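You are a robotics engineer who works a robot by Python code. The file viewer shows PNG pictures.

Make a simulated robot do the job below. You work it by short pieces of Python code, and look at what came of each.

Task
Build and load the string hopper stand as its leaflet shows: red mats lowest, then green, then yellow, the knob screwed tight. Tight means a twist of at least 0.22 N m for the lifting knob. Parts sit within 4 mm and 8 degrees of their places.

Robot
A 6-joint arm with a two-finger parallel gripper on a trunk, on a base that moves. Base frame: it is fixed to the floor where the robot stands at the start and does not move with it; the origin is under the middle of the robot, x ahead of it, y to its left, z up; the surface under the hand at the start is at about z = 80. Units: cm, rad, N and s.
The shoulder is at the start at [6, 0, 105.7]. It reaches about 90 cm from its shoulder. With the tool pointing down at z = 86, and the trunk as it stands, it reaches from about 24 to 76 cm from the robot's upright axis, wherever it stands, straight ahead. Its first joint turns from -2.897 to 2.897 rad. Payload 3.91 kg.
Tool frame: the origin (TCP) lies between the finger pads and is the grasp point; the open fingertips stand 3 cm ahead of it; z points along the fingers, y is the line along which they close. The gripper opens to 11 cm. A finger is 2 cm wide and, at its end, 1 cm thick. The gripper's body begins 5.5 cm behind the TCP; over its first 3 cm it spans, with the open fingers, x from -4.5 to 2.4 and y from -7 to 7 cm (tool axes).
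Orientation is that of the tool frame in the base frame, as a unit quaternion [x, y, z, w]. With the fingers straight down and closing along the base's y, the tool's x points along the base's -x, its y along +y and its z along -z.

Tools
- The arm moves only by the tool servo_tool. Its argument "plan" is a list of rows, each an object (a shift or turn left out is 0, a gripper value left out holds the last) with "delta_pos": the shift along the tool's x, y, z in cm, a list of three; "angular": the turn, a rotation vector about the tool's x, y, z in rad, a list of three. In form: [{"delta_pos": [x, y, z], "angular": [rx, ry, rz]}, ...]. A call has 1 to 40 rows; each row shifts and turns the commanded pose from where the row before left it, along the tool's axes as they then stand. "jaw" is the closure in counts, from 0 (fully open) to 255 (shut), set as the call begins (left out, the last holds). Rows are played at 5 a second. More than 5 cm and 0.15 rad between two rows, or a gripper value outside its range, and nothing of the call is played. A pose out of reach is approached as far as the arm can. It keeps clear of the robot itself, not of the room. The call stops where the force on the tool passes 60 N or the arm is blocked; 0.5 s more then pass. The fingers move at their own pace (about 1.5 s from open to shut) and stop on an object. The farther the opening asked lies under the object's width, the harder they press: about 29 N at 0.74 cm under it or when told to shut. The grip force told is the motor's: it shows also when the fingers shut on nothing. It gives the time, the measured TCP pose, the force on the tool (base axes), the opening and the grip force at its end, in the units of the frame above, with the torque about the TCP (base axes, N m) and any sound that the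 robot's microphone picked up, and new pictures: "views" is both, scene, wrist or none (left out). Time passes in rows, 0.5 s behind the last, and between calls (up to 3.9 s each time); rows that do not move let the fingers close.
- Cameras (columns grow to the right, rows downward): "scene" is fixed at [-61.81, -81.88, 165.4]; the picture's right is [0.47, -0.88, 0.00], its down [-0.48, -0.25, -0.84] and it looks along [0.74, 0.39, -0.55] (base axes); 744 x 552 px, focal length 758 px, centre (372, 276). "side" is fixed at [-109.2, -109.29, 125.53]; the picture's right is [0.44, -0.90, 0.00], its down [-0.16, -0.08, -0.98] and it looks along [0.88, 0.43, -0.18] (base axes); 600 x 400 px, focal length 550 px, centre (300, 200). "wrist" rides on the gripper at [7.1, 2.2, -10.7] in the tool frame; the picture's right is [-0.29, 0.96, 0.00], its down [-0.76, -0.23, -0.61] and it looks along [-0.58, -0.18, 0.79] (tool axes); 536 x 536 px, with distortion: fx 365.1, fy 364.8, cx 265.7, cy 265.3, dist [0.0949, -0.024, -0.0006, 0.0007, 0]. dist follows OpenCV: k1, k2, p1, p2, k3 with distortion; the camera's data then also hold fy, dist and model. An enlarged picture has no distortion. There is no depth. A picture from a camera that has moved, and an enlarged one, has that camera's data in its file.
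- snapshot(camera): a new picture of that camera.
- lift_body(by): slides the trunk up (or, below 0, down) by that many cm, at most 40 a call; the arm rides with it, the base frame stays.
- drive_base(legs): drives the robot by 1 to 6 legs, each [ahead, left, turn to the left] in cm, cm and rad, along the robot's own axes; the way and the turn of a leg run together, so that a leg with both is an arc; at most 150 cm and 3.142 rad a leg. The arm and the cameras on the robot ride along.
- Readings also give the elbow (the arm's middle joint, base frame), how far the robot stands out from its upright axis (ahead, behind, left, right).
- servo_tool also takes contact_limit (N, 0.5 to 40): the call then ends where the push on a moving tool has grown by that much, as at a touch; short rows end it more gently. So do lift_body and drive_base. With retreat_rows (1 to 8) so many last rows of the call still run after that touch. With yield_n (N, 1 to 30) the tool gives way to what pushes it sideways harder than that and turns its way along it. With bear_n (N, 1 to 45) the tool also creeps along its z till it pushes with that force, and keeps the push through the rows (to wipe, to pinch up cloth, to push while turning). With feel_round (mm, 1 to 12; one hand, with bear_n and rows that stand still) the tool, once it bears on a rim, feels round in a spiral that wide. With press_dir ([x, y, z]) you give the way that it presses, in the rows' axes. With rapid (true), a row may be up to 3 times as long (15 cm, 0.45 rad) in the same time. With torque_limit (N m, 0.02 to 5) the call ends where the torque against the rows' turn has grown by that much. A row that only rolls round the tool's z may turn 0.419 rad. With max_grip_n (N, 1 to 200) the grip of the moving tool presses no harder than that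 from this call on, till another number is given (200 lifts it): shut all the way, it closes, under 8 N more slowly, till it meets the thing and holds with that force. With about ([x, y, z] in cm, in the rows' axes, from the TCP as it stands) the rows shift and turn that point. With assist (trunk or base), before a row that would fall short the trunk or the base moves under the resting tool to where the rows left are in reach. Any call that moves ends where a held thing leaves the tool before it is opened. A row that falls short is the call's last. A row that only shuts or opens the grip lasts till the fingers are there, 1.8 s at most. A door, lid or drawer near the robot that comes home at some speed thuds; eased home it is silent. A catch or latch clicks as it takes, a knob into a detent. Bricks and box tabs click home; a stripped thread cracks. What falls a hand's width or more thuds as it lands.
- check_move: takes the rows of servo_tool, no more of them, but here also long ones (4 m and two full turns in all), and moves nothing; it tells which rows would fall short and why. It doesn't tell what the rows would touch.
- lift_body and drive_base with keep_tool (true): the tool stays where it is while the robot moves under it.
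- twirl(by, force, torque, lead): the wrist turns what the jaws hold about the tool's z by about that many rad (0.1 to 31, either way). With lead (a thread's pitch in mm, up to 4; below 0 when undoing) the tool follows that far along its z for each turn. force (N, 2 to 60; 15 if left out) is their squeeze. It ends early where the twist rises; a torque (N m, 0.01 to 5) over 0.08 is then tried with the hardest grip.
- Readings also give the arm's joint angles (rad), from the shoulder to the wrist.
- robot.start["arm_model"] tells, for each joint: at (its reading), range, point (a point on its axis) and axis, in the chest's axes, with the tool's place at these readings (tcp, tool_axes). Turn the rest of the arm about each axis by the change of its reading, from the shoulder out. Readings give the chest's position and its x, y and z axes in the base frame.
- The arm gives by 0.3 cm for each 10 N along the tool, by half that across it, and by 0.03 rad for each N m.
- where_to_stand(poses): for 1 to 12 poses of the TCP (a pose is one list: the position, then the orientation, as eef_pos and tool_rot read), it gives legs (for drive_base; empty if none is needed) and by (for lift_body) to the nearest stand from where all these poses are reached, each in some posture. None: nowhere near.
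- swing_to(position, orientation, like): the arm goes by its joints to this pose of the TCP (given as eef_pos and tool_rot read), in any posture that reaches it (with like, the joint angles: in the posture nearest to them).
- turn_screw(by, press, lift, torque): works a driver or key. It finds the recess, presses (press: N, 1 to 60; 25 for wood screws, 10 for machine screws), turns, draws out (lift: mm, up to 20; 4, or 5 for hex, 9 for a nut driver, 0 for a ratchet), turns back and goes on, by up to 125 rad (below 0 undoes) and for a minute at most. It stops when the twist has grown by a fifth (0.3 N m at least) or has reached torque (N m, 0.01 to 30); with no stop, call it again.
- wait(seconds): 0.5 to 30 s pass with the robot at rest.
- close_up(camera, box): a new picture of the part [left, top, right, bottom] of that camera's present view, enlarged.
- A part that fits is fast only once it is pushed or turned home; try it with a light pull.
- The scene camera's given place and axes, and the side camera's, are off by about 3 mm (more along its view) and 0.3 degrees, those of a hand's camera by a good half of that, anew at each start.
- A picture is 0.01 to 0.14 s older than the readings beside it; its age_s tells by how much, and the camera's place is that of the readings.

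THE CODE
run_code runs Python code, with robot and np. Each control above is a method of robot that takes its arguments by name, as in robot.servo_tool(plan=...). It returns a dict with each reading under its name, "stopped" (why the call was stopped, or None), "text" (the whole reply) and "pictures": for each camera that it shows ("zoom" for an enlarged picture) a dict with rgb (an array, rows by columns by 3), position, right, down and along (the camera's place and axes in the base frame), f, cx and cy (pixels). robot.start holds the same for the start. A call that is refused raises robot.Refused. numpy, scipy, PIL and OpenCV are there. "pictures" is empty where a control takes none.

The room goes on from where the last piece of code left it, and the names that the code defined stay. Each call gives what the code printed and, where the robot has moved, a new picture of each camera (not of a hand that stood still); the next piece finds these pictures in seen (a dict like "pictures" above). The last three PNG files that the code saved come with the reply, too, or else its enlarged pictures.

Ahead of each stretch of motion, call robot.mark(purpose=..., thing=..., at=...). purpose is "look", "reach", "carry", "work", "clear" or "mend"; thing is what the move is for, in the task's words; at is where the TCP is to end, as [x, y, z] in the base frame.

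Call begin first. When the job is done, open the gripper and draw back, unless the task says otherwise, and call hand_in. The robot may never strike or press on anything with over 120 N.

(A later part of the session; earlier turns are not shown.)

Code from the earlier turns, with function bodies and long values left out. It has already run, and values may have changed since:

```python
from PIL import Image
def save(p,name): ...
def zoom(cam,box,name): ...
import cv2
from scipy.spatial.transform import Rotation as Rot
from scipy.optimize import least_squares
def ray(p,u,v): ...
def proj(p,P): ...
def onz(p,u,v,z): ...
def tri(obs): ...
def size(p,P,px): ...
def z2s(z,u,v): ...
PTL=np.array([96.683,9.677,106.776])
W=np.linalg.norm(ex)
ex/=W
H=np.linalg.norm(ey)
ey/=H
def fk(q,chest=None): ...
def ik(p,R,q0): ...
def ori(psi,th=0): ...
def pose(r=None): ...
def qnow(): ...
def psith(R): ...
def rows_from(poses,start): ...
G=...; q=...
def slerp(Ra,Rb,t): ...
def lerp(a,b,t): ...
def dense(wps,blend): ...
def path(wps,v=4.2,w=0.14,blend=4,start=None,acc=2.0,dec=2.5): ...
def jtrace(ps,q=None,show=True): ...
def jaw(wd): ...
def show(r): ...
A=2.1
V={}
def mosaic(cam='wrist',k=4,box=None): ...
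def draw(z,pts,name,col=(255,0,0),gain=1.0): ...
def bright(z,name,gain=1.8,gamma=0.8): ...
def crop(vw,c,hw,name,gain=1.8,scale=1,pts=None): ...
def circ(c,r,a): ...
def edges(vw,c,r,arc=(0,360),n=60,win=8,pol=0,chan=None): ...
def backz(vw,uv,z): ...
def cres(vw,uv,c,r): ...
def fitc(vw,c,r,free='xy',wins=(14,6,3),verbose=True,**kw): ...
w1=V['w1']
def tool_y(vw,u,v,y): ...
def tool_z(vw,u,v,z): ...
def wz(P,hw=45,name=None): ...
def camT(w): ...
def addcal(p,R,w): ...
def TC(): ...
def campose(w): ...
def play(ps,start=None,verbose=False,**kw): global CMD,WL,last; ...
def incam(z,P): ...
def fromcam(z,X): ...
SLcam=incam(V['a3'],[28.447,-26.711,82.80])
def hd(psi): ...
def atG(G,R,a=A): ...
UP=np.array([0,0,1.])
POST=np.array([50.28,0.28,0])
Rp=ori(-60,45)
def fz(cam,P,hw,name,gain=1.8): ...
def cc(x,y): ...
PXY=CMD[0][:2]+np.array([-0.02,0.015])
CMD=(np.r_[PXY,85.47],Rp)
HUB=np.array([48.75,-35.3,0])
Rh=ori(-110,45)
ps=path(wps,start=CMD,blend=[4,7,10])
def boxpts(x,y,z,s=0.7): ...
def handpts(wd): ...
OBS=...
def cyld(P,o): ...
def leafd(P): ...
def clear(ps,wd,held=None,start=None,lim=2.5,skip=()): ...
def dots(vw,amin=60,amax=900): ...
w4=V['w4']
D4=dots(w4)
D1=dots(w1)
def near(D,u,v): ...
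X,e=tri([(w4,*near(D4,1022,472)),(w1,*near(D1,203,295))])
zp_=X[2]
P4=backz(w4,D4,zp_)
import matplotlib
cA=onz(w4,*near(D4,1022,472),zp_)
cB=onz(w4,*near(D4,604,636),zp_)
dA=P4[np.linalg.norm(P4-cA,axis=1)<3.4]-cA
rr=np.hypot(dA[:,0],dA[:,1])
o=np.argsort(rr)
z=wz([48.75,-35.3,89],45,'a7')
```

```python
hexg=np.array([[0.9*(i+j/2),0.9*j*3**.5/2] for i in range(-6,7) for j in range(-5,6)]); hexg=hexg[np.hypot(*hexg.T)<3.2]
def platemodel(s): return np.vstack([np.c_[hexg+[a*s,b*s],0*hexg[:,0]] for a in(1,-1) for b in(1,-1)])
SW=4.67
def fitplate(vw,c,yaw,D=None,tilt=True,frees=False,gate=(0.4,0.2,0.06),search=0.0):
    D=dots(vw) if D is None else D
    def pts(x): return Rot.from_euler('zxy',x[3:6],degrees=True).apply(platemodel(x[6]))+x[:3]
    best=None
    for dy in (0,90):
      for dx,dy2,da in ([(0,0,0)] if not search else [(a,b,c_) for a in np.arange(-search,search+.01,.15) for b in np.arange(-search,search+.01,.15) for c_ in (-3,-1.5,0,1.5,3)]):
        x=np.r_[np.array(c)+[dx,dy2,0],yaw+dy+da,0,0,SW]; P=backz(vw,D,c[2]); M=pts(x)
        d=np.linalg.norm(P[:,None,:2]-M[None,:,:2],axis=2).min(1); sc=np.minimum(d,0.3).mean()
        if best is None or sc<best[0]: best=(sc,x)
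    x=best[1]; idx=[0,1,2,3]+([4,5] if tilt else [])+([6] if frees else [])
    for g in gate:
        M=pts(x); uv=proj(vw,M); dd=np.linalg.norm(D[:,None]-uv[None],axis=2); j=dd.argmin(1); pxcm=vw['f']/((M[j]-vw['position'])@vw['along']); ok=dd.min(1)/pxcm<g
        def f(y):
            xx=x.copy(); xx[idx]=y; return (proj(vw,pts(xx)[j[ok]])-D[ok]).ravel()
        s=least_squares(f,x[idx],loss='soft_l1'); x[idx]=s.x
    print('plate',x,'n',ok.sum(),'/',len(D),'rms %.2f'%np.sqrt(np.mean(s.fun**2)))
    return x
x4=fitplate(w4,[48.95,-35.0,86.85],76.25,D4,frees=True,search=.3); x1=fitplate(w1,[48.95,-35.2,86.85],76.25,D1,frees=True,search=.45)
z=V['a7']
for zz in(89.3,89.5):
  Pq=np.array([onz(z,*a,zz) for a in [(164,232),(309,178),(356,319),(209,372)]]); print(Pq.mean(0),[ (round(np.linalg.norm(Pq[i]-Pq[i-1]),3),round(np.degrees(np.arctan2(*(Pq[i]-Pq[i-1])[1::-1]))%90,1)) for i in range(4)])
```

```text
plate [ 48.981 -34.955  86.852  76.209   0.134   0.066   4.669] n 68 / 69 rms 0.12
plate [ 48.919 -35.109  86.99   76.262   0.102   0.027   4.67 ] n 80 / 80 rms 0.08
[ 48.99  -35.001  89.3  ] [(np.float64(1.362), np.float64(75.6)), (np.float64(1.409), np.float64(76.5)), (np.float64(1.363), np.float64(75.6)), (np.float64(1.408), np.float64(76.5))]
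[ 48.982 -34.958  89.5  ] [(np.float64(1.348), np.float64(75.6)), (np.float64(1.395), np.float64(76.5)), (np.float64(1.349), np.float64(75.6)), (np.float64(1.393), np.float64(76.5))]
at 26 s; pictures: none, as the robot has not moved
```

```python
def scenebase(zz=None,z0=82.3,r0=10.0):
    zz=fz('scene',[50,0,83],62,None) if zz is None else zz
    x,uv=fitc(zz,[50.2,-0.55,z0],r0,'xy',wins=(15,6,3),n=90,arc=(-60,130)); return x
def scenetip(zz=None):
    zz=fz('scene',[50,0,97],62,None) if zz is None else zz
    x,uv=fitc(zz,onz(zz,*(proj(zz,[49.93,0.01,99.5])[0]+np.array([23.8,5.4])*zz['f']/V['e1']['f']),99.5),0.33,'xy',wins=(4,3),n=30,arc=(-60,120)); return x
scenebase(V['s0']); scenebase(); scenetip(V['s0']); scenetip()
hubtop=np.array([48.981,-34.955,89.5])
d=hubtop-fromcam(w4,SLcam); print(d)
ps=path([(CMD[0]+d*[1,1,0.45],Rh),(CMD[0]+d,Rh)],start=CMD,v=2.2,blend=1.5)
r=play(ps)
z=wz(fromcam(WL,SLcam),90,'a8')
x,uv=fitc(z,fromcam(z,SLcam),1.29,'xyz',wins=(12,5,3),pol=1); print(x[:3]-fromcam(z,SLcam))
```

```text
fit [49.966 -0.589 82.3   10.   ] n 83 / 85 rms 0.48
fit [49.964 -0.594 82.3   10.   ] n 81 / 86 rms 0.52
fit [50.006 -0.549 99.5    0.33 ] n 30 / 30 rms 0.34
fit [50.01  -0.547 99.5    0.33 ] n 30 / 30 rms 0.31
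[ 0.224  0.342 -5.48 ]
t 26.9 pos [ 49.57 -33.72  90.67] psi/th/roll [-110.01   45.07    0.43] F [0.1, 0.3, -0.7] T [0.02, 0.02, -0.02] w 5.42 gf 0.2 stop None chest [0.13, -0.07, 105.69]
   campose [ 49.499 -33.722  90.691] [-109.95   45.13    0.28] miss [ 0.017 -0.16   0.186] [-0.023  0.305  0.046]
fit [ 48.944 -35.11   89.797   1.29 ] n 44 / 46 rms 0.33
[ 0.039 -0.128  0.055]
at 27 s; pictures: scene, wrist, side, a8.png
```

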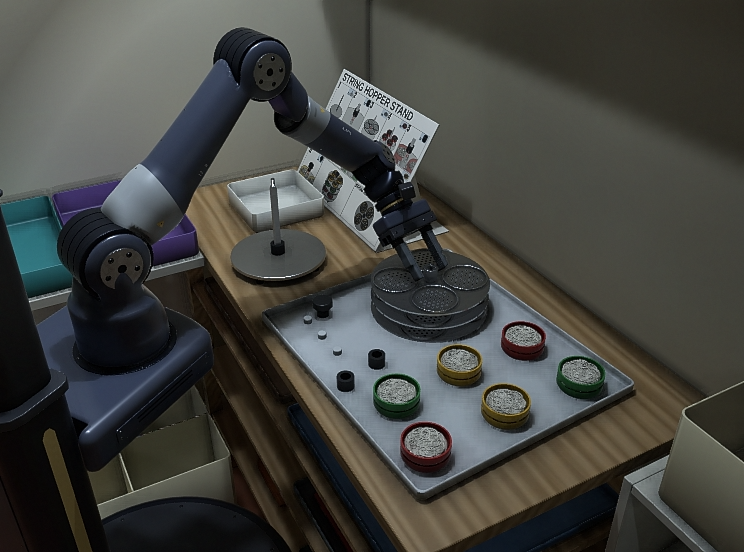

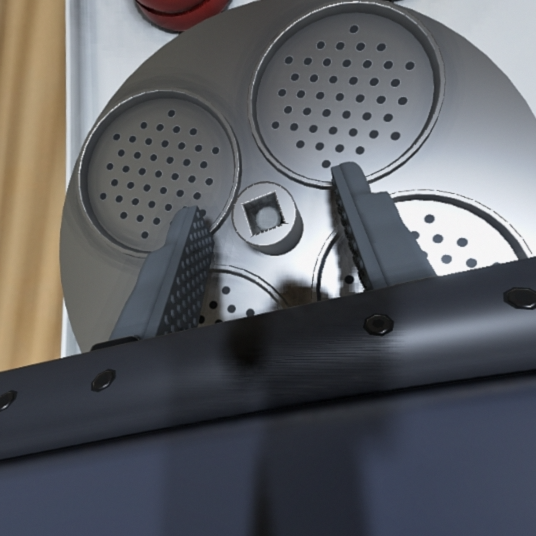

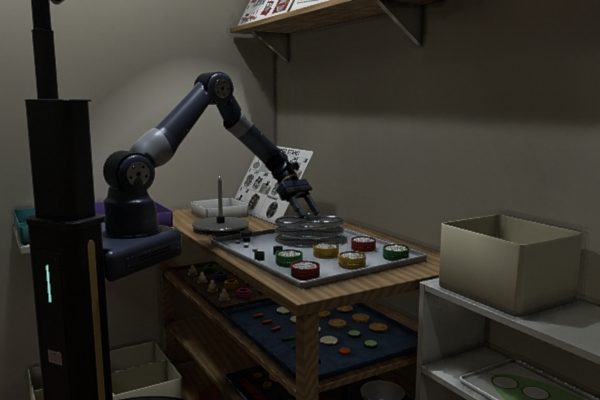

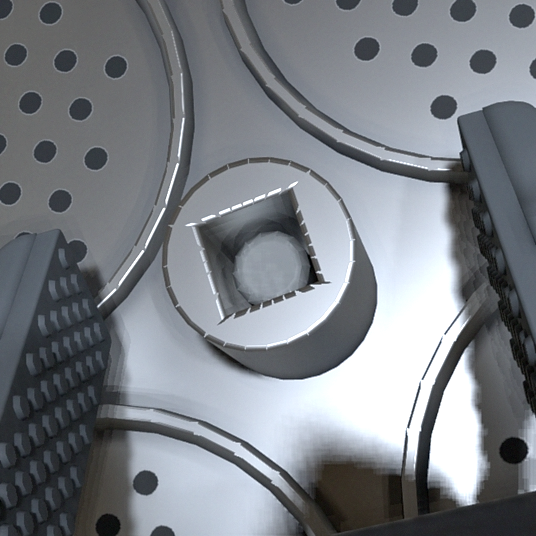

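```python
r=play([CMD],jaw=255,max_grip_n=200)
def platepts(R,Gofs=0.58):
    a=np.linspace(0,2*np.pi,80); P=np.vstack([np.stack([r_*np.cos(a),r_*np.sin(a),0*a+Gofs-3.0],1) for r_ in (11.5,10,8.5,7,5.5,4,2.5,1.3)])
    return P@R+[0,0,A]
GP=np.r_[PXY,0]+A*Rp[:,2]*[1,1,0]   # commanded G over the post
print('GP',GP)
Rq=ori(-110+141.9-76.2,45)
G0=CMD[0]+A*Rh[:,2]
wps=[(CMD[0]+5*UP,Rh),atG([49.2,-23,103.8],ori(-92,45)),atG(GP+103.4*UP,Rq)]
ps=path(wps,start=CMD,blend=[2.5,7],acc=3,dec=3,v=3.8,w=0.12); jtrace(ps)
OBS['plates'][3]=84.3; OBS['hub'][3]=86.6
clear(ps,2.6,held=platepts(Rh))
```

```text
t 28.1 pos [ 49.56 -33.77  90.66] psi/th/roll [-109.93   44.75    0.07] F [1.1, 0.3, 0.5] T [-0.03, -0.08, 0.02] w 2.52 gf 28.8 stop None chest [0.13, -0.06, 105.7]
   campose [ 49.487 -33.588  90.605] [-109.91   44.71    0.06] miss [ 0.004 -0.025  0.1  ] [ 0.291 -0.047  0.091]
   >> mean force: [0.64, -0.1, 0.57]
GP [50.12   0.235  0.   ]
rows 15 maxerr 0.00 max dq [0.076 0.087 0.072 0.019 0.042 0.045] 
  min [-0.341  0.325  1.292 -1.01   0.847 -1.367] max [ 0.394  0.965  1.859 -0.895  1.13  -1.071] end [-0.341  0.325  1.859 -1.01   0.847 -1.367]
  clearance: held-hub 0.2@0.2, finger-hub 1.2@0.2, held-post 1.4@14.0, held-plates 2.5@0.2, finger-post 2.5@15.0
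at 28 s; pictures: scene, wrist, side
```

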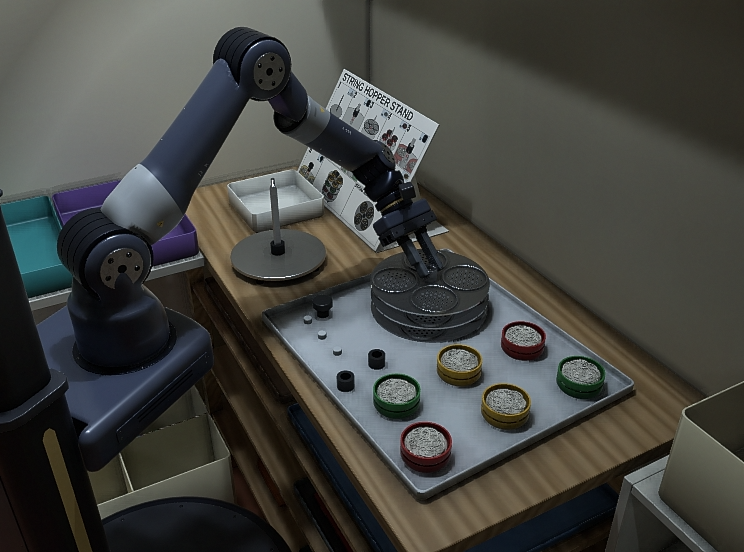

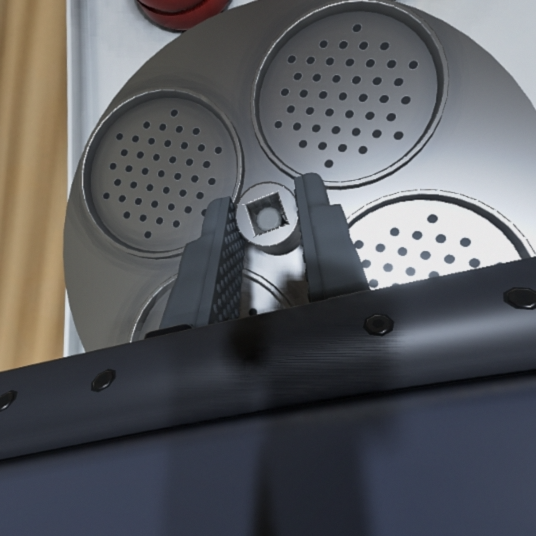

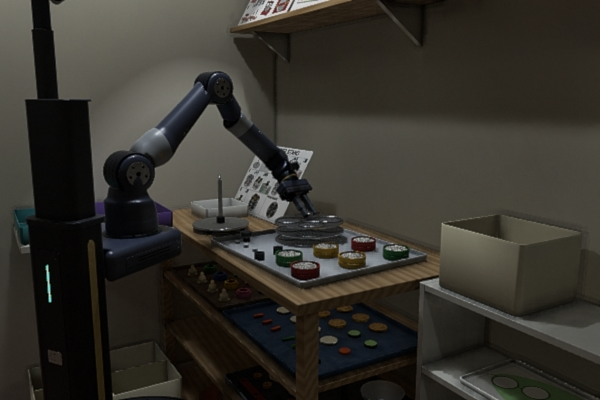

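```python
robot.mark(purpose='carry',thing='first plate',at=atG(GP+87*UP,Rq)[0].tolist())
r=play(ps)
V['w5']=mosaic(k=3); w5=V['w5']
c=fromcam(w5,SLcam); x5=fitplate(w5,c-2.65*UP,51.9,search=.3); print('ref',c)
z=wz(c-1*UP,45,'a9')
zd=fz('side',POST+100*UP,60,'e2',2.5)
```

```text
t 32.0 pos [ 48.93   1.11 105.08] psi/th/roll [-44.28  44.74   0.2 ] F [-0.7, -0.5, -4.5] T [0.07, 0.05, -0.02] w 2.52 gf 29.0 stop None chest [0.13, 0.13, 105.72]
   campose [ 49.023   1.021 105.049] [-44.26  44.89   0.23] miss [-0.034 -0.251  0.164] [-0.089  0.244  0.044]
plate [ 49.981  -0.133 101.349 141.386  -0.182   0.125   4.67 ] n 96 / 108 rms 0.12
ref [ 49.914  -0.042 104.089]
at 32 s; pictures: scene, wrist, side, a9.png, e2.png
```

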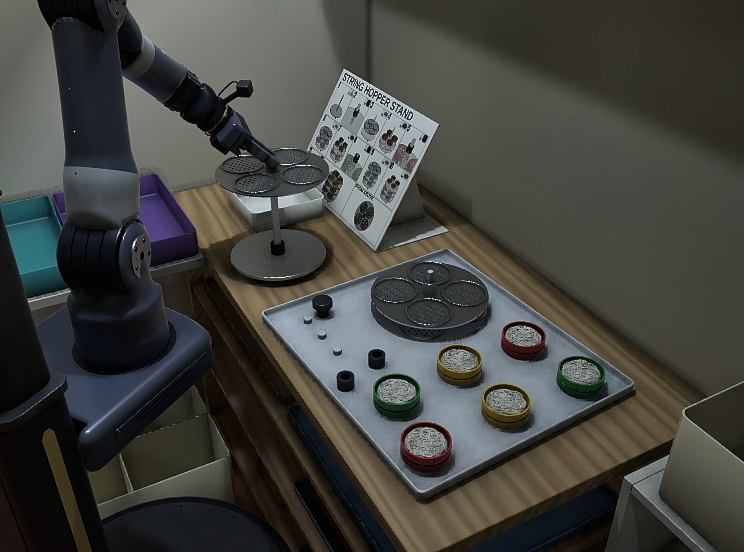

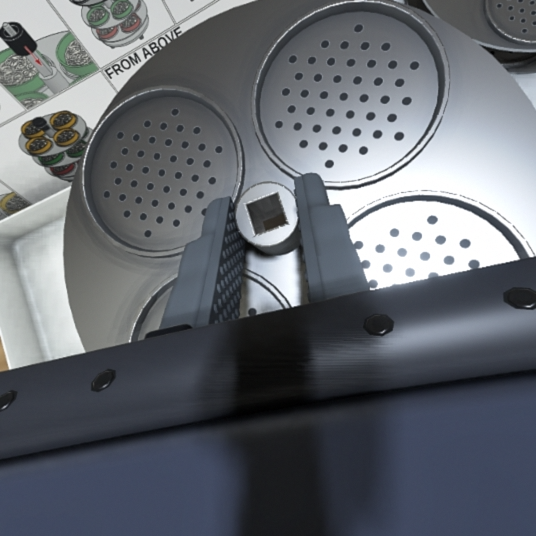

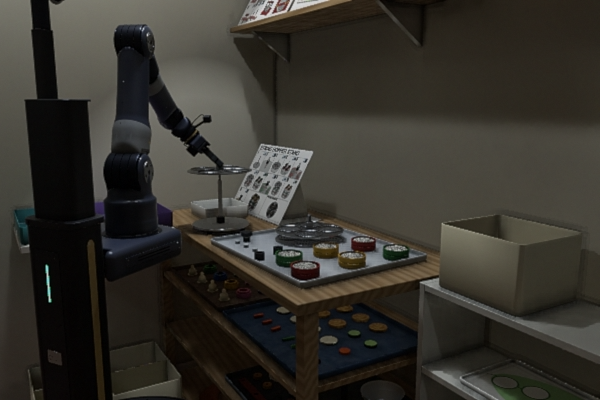

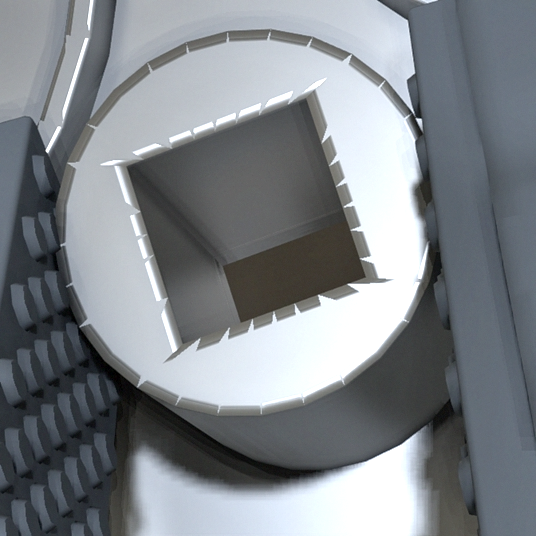

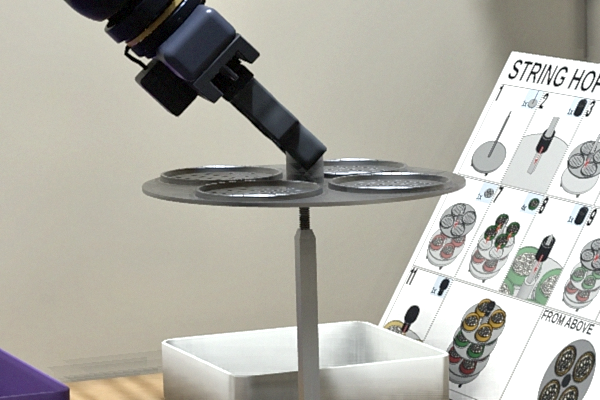

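```python
zs=fz('scene',POST+101*UP,62,'e1'); zd=V['e2']
for zz in (101.2,101.35):
    x,uv=fitc(zs,[50.0,-0.55,zz],11.5,'xyr',wins=(15,6,3),n=120,arc=(-60,40))
    x,uv=fitc(zs,[50.0,-0.55,zz],11.5,'xy',wins=(15,6,3),n=120,arc=(-70,130))
crop(zs,(372,276),(372,276),'c1',pts=uv,scale=2)
z=V['a9']; Pq=np.array([onz(z,*a,104.0) for a in [(126,166),(306,98),(364,278),(183,343)]]); print(Pq.mean(0),[ (round(np.linalg.norm(Pq[i]-Pq[i-1]),3),round(np.degrees(np.arctan2(*(Pq[i]-Pq[i-1])[1::-1]))%90,1)) for i in range(4)])
print(onz(z,224,264,101.05),onz(z,342,222,101.05),Pq)
```

```text
fit [ 50.162  -0.722 101.2    11.091] n 101 / 118 rms 0.39
fit [ 49.902  -1.034 101.2    11.5  ] n 47 / 69 rms 0.76
fit [ 49.901  -0.91  101.35   11.066] n 101 / 117 rms 0.39
fit [ 49.651  -1.258 101.35   11.5  ] n 49 / 70 rms 0.75
[ 49.996  -0.126 104.   ] [(np.float64(1.277), np.float64(51.6)), (np.float64(1.281), np.float64(51.4)), (np.float64(1.281), np.float64(50.8)), (np.float64(1.262), np.float64(51.2))]
[ 50.866  -0.052 101.05 ] [ 50.234  -0.826 101.05 ] [[ 50.895  -0.027 104.   ]
 [ 50.095  -1.027 104.   ]
 [ 49.102  -0.217 104.   ]
 [ 49.894   0.766 104.   ]]
at 32 s; pictures: e1.png, c1.png
```

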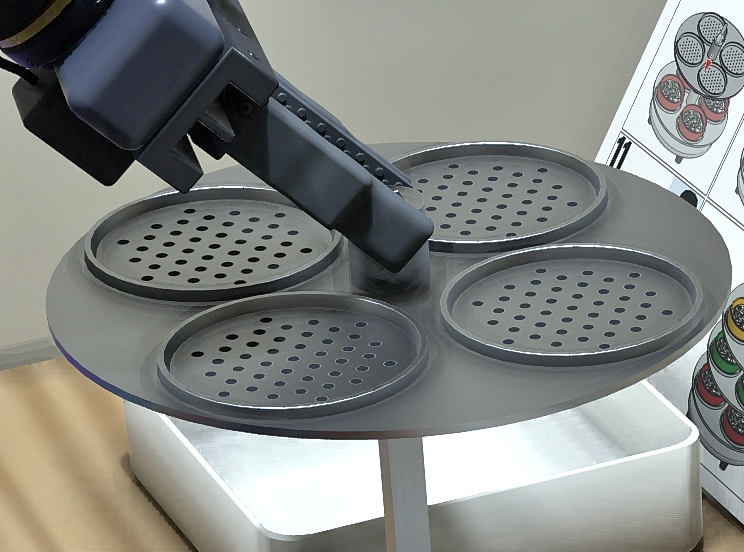

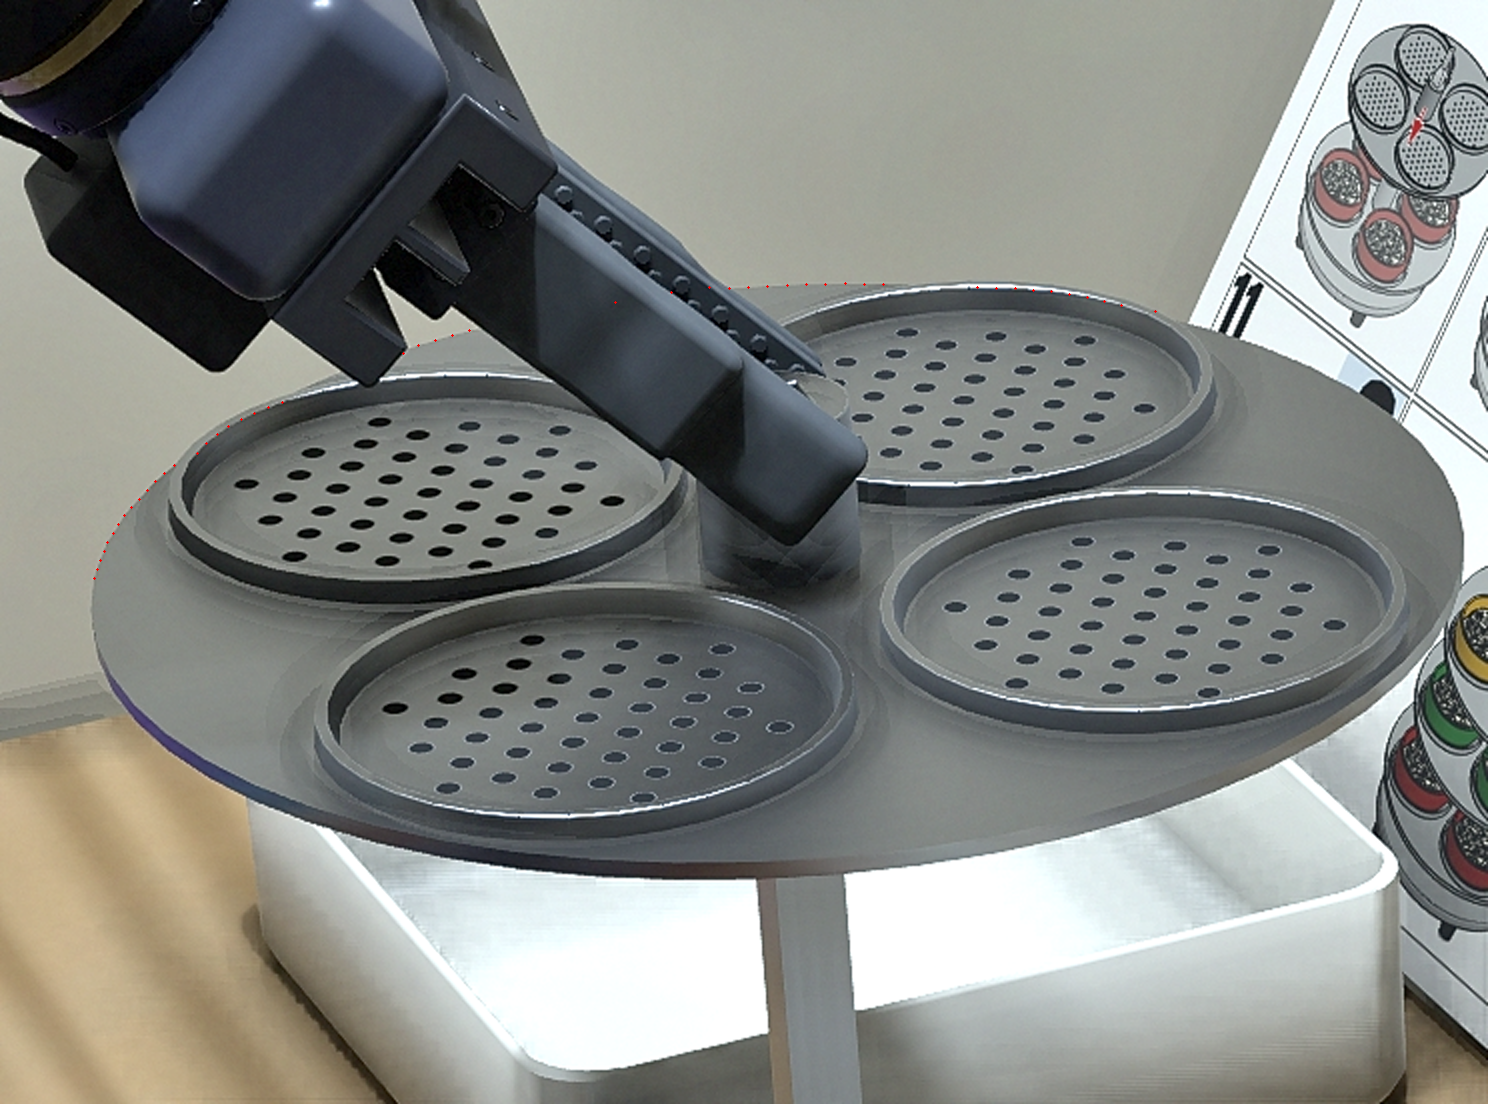

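```python
Ds=dots(zs,25,300); xs=fitplate(zs,[50.05,-0.78,101.25],51.4,Ds,search=.3)
o=zs['position']; q=o+(xs[:3]-o)*(101.28-o[2])/(xs[2]-o[2]); print('at z',q,q[:2]-[50.008,-0.548])
def rotz(a): return Rot.from_euler('z',a,degrees=True).as_matrix()
Rq=rotz(0.5)@Rq; G=CMD[0]+A*CMD[1][:,2]+[-0.06,0.18,0]
ps=[atG(G-0.4*UP,Rq)]+[atG(G-h*UP,Rq) for h in np.linspace(0.9,2.8,5)]
r=play(ps,contact_limit=3)
z=wz(fromcam(WL,SLcam)-1*UP,45,'a10')
```

```text
Traceback (most recent call last):
  File "code33", line 2, in <module>
    Ds=dots(zs,25,300); xs=fitplate(zs,[50.05,-0.78,101.25],51.4,Ds,search=.3)
                           ~~~~~~~~^^^^^^^^^^^^^^^^^^^^^^^^^^^^^^^^^^^^^^^^^^^
  File "code28", line 11, in fitplate
    x=np.r_[np.array(c)+[dx,dy2,0],yaw+dy+da,0,0,SW]; P=backz(vw,D,c[2]); M=pts(x)
                                                        ~~~~~^^^^^^^^^^^
  File "code15", line 29, in backz
    d=vw['along']+((uv[:,:1]-vw['cx'])*vw['right']+(uv[:,1:]-vw['cy'])*vw['down'])/vw['f']
                    ~~^^^^^^
IndexError: too many indices for array: array is 1-dimensional, but 2 were indexed
at 32 s; pictures: none, as the robot has not moved
```

```python
def dots(vw,amin=60,amax=900,asp=0.35,tol=0.035,ks=51,th=0.68):
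    g=vw['rgb'].astype(np.float32).mean(2); bg=cv2.medianBlur(g.astype(np.uint8),ks).astype(np.float32)
    m=((g<th*bg)&(bg>12)).astype(np.uint8); n,lab,st,ce=cv2.connectedComponentsWithStats(m); out=[]
    for i in range(1,n):
        a=st[i,4]
        if not amin<a<amax: continue
        ys,xs=np.nonzero(lab[st[i,1]:st[i,1]+st[i,3],st[i,0]:st[i,0]+st[i,2]]==i); ev=np.linalg.eigvalsh(np.cov(xs,ys))
        if ev[0]/ev[1]<asp or abs(a/(4*np.pi*np.sqrt(ev[0]*ev[1]))-1)>tol: continue
        out.append(ce[i])
    return np.array(out).reshape(-1,2)
Ds=dots(zs,18,300,0.1,0.12,21); xs=fitplate(zs,[50.05,-0.78,101.25],51.4,Ds,search=.3)
o=zs['position']; q=o+(xs[:3]-o)*(101.28-o[2])/(xs[2]-o[2]); print('at z',q,q[:2]-[50.008,-0.548])
```

```text
plate [ 49.994  -0.702 101.305 141.367  -0.222   0.245   4.67 ] n 163 / 166 rms 0.09
at z [ 50.037  -0.671 101.28 ] [ 0.029 -0.123]
at 32 s; pictures: none, as the robot has not moved
```

```python
def rotz(a): return Rot.from_euler('z',a,degrees=True).as_matrix()
Rq=rotz(0.5)@Rq; G=CMD[0]+A*CMD[1][:,2]+[-0.04,0.14,0]
ps=[atG(G-h*UP,Rq) for h in np.linspace(0.4,2.8,6)]
r=play(ps,contact_limit=3)
z=wz(fromcam(WL,SLcam)-1*UP,45,'a10')
```

```text
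t 33.7 pos [ 48.96   1.22 102.28] psi/th/roll [-43.85  44.77  -0.17] F [0.1, 0.1, -4.0] T [0.02, 0.0, -0.01] w 2.52 gf 28.9 stop None chest [0.14, 0.14, 105.72]
   campose [ 48.996   1.428 102.189] [-43.73  44.77  -0.23] miss [-0.013  0.025  0.104] [0.32  0.006 0.07 ]
at 34 s; pictures: scene, wrist, side, a10.png
```

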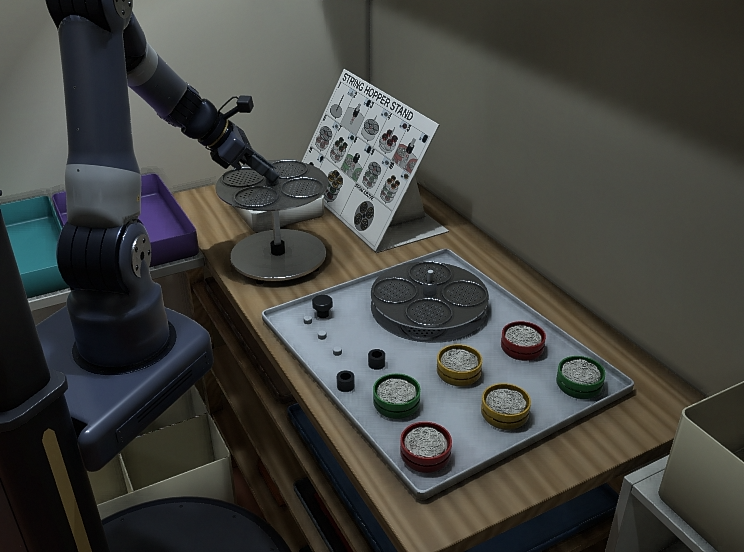

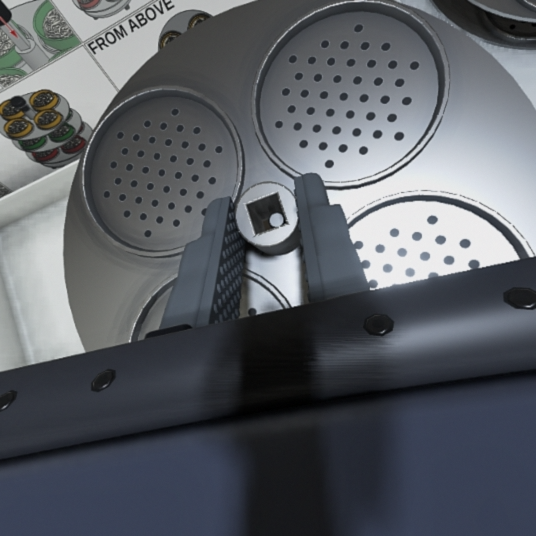

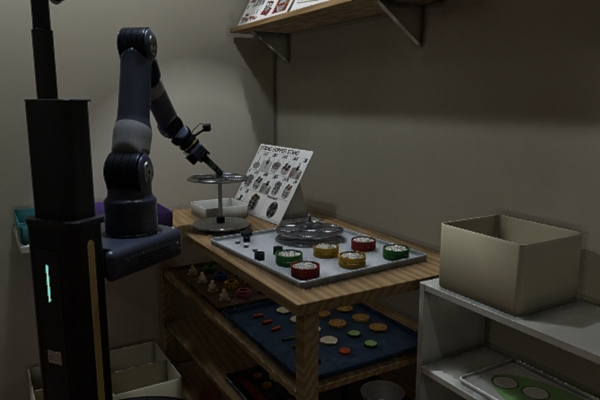

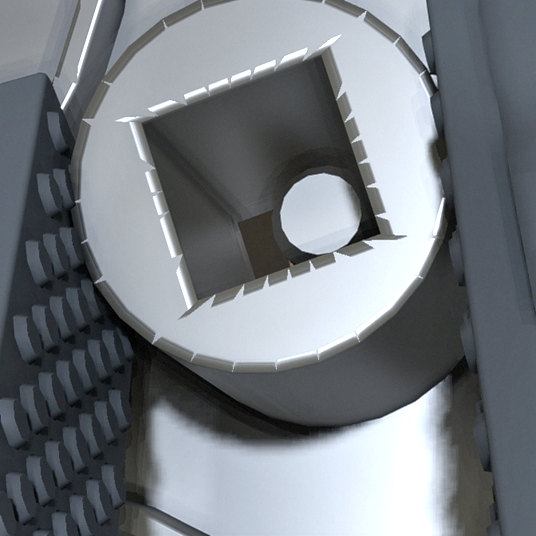

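```python
z=V['a10']; w=mosaic(k=3,box=[60,0,536,330]); c=fromcam(w,SLcam); xp=fitplate(w,c-2.7*UP,141.9,search=.3)
for zz in(99.5,99.6): tip,_=fitc(z,onz(z,321,213,zz),0.3,'xyr',wins=(8,3),pol=-1); print(tip[:2]-xp[:2])
zs=fz('scene',POST+98*UP,62,None); Ds=dots(zs,18,300,0.1,0.12,21); xs=fitplate(zs,[50.05,-0.6,98.48],141.9,Ds,search=.3)
o=zs['position']; q=o+(xs[:3]-o)*(98.48-o[2])/(xs[2]-o[2]); print('at z',q,q[:2]-[50.005,-0.55])
Image.fromarray(z['rgb']).save('c1.png')
```

```text
plate [ 49.982   0.326  98.479 141.921   0.221  -0.128   4.67 ] n 96 / 97 rms 0.13
fit [49.964  0.149 99.5    0.299] n 60 / 60 rms 0.22
[-0.017 -0.176]
fit [49.936  0.159 99.6    0.297] n 60 / 60 rms 0.22
[-0.046 -0.167]
plate [ 49.968  -0.451  98.467 141.842   0.031  -0.068   4.67 ] n 165 / 168 rms 0.10
at z [49.946 -0.466 98.48 ] [-0.059  0.084]
at 34 s; pictures: c1.png
```

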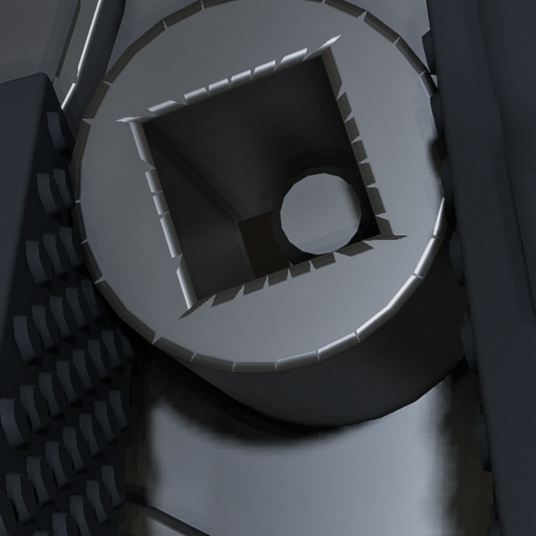

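```python
G=CMD[0]+A*CMD[1][:,2]+[0.0,-0.1,0]; GP1=G.copy(); print(G)
ps=[atG(G-h*UP,Rq) for h in np.r_[0.15,0.4,0.7,1.0,1.3,np.linspace(1.75,14.1,26)]]
r=play(ps,contact_limit=7)
zd=fz('side',POST+88*UP,60,'e2',2.5)
```

```text
[ 50.08    0.275 100.6  ]
t 40.5 pos [48.73  1.06 88.76] psi/th/roll [-43.88  44.91  -0.23] F [0.3, 0.4, -1.9] T [0.0, 0.03, -0.01] w 2.52 gf 29.4 stop stopped in row 31: the force on the tool changed by as much as was asked; the commanded pose now lies on the row's line, as far along as the tool got chest [0.15, 0.15, 105.72]
   campose [48.901  1.071 88.717] [-43.83  44.87  -0.25] miss [-0.108 -0.232  0.732] [ 0.269 -0.075 -0.025]
   >> stopped in row 31: the force on the tool changed by as much as was asked; the commanded pose now lies on the row's line, as far along as the tool got
   CMD reset
at 40 s; pictures: scene, wrist, side, e2.png
```

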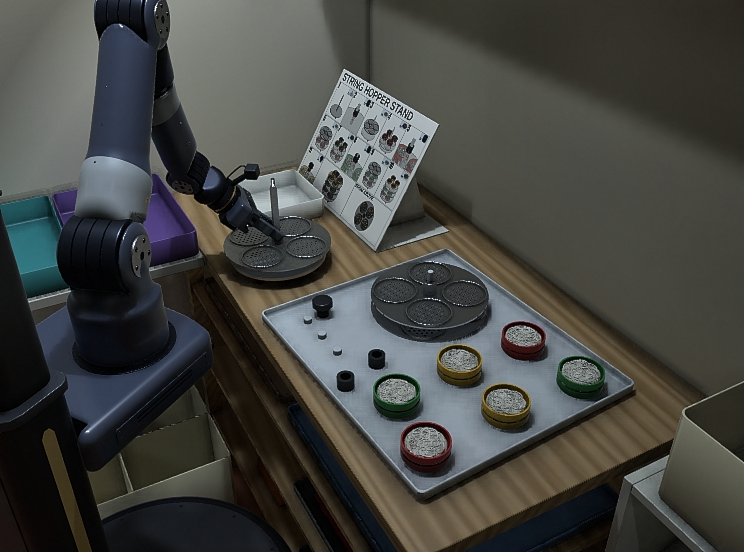

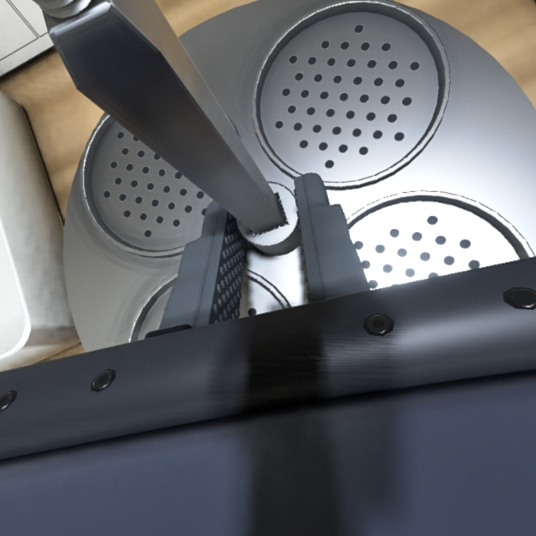

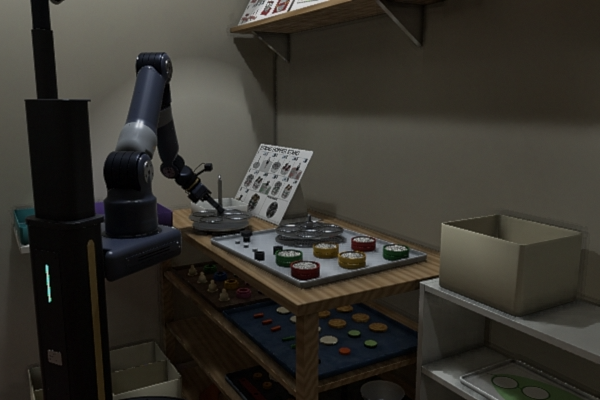

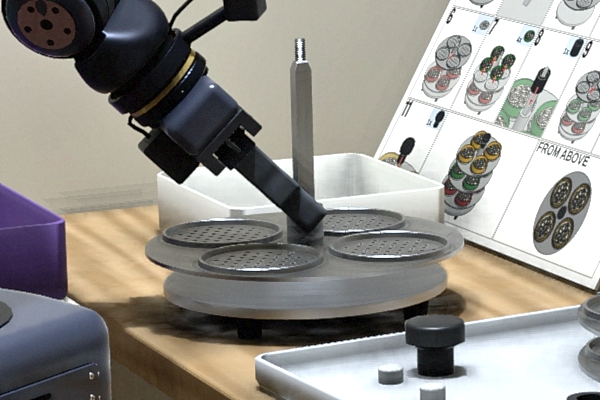

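```python
w=mosaic(k=3,box=[60,0,536,330]); V['w6']=w; c=fromcam(w,SLcam); xp=fitplate(w,c-2.7*UP,141.9,search=.3); scenetip()
zs=zoom('scene',[490,312,560,367],'m1'); bright(zs,'m1',1.6)
zd=zoom('side',[283,252,328,286],'m2'); bright(zd,'m2',2.5)
crop(w4,(1030,470),(260,240),'c1',scale=2)
wc=Rot.from_euler('z',x4[3],degrees=True).apply([-SW,SW,0])+x4[:3]; print(wc)
for r0,dz,pol,arc in[(4.1,0,0,(200,330)),(4.1,0.45,0,(200,330)),(4.3,0.45,0,(200,330))]:
    fitc(w4,wc+dz*UP,r0,'r',wins=(5,3),arc=arc,pol=pol)
```

```text
plate [ 49.899  -0.032  85.007 141.753   0.264  -0.105   4.67 ] n 80 / 81 rms 0.32
fit [49.859 -1.079 99.5    0.33 ] n 20 / 23 rms 0.42
[ 43.333 -38.378  86.852]
fit [ 43.333 -38.378  86.852   4.173] n 15 / 28 rms 0.85
code15:33: RuntimeWarning: invalid value encountered in divide
  t/=np.linalg.norm(t,axis=1)[:,None]; d=uv-q; return d[:,0]*t[:,1]-d[:,1]*t[:,0]
fit [ 43.333 -38.378  87.302   3.985] n 56 / 60 rms 0.51
fit [ 43.333 -38.378  87.302   4.161] n 41 / 43 rms 0.51
at 40 s; pictures: m1.png, m2.png, c1.png
```

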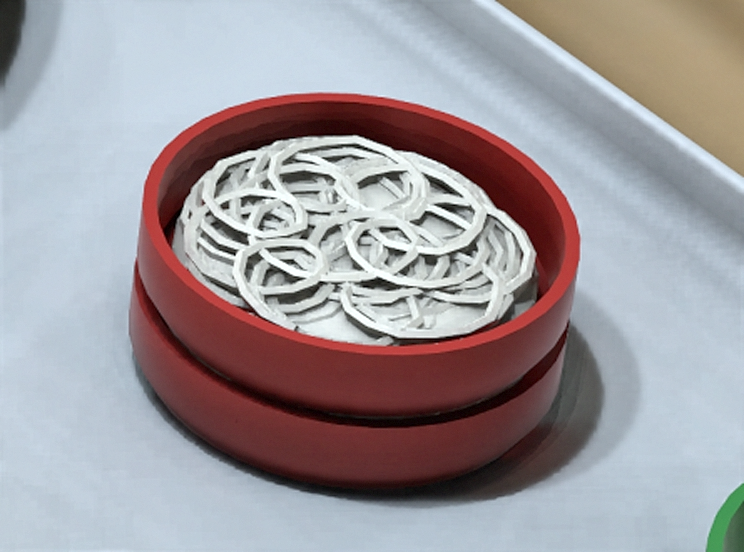

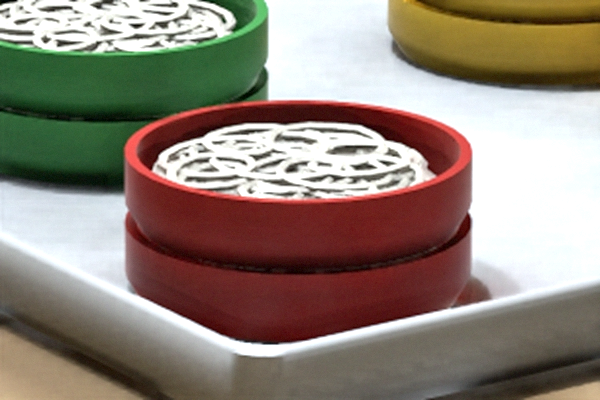

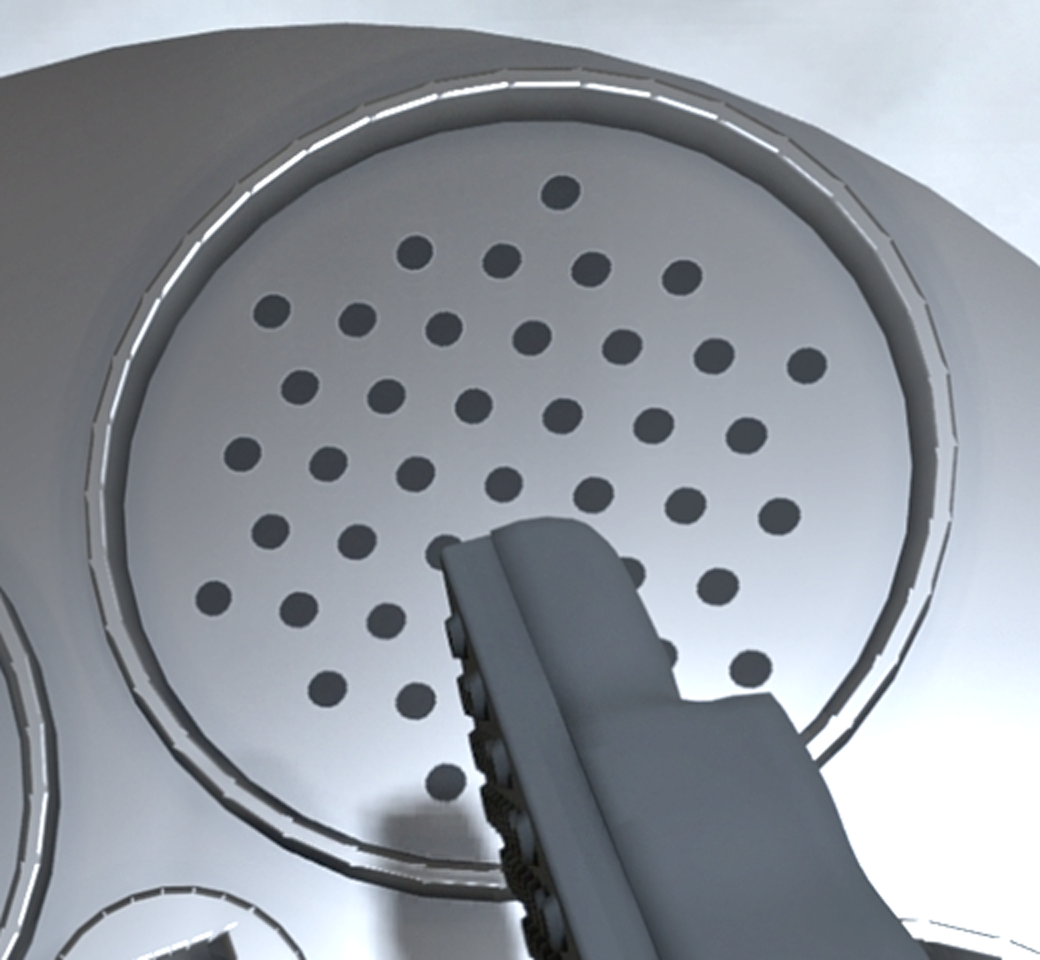

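```python
CMD=(np.r_[atG(GP1,Rq)[0][:2],88.63],Rq)
robot.mark(purpose='clear',thing='first plate',at=(CMD[0]-4*hd(-44)+8*UP).tolist())
r=play([CMD],jaw=jaw(5.2))
def tipfix(zz=None,name=None):
    zz=fz('scene',[50,0,97],62,None) if zz is None else zz
    s0=V['s0']; c=proj(s0,[50.006,-0.549,98.9])[0]; k=zz['f']/s0['f']
    big=cv2.resize(s0['rgb'][int(c[1])-40:int(c[1])+41,int(c[0])-30:int(c[0])+31],None,fx=k,fy=k,interpolation=cv2.INTER_CUBIC)
    return zz
zs=fz('scene',[50,0,92],62,'e1'); 
Ds=dots(zs,18,300,0.1,0.12,21)
zs2=fz('scene',[50,0,85],62,None); Ds=dots(zs2,18,300,0.1,0.12,21); xs=fitplate(zs2,[50.0,-0.6,84.95],141.9,Ds,search=.3)
o=zs2['position']; q=o+(xs[:3]-o)*(84.95-o[2])/(xs[2]-o[2]); print('at z',q)
zt=fz('scene',[50,0,97],62,None); crop(zt,proj(zt,[50.006,-0.549,99.5])[0],(60,60),'c1',scale=5,pts=proj(zt,circ([50.006,-0.549,99.5],0.33,np.linspace(0,6.3,20))))
w=mosaic(k=3,box=[60,0,536,330]); c=fromcam(w,SLcam); xp=fitplate(w,c-2.7*UP,141.9,search=.3)
zd=fz('side',POST+85*UP,50,'e2',2.5)
```

```text
t 41.2 pos [48.89  0.96 88.81] psi/th/roll [-43.78  44.93  -0.19] F [-0.3, -0.7, 0.5] T [0.01, -0.01, -0.03] w 5.19 gf 0.0 stop None chest [0.14, 0.15, 105.73]
   campose [48.821  1.179 88.704] [-43.73  44.96  -0.13] miss [-0.187 -0.124  0.074] [ 0.122 -0.057  0.071]
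   >> mean force: [-0.14, -0.3, -0.3]
plate [ 49.888  -0.659  85.013 141.785  -0.112   0.119   4.67 ] n 161 / 169 rms 0.14
at z [49.975 -0.596 84.95 ]
plate [ 49.757   0.018  84.981 141.859  -0.003   0.036   4.67 ] n 78 / 78 rms 0.24
at 41 s; pictures: scene, wrist, side, e1.png, c1.png, e2.png
```

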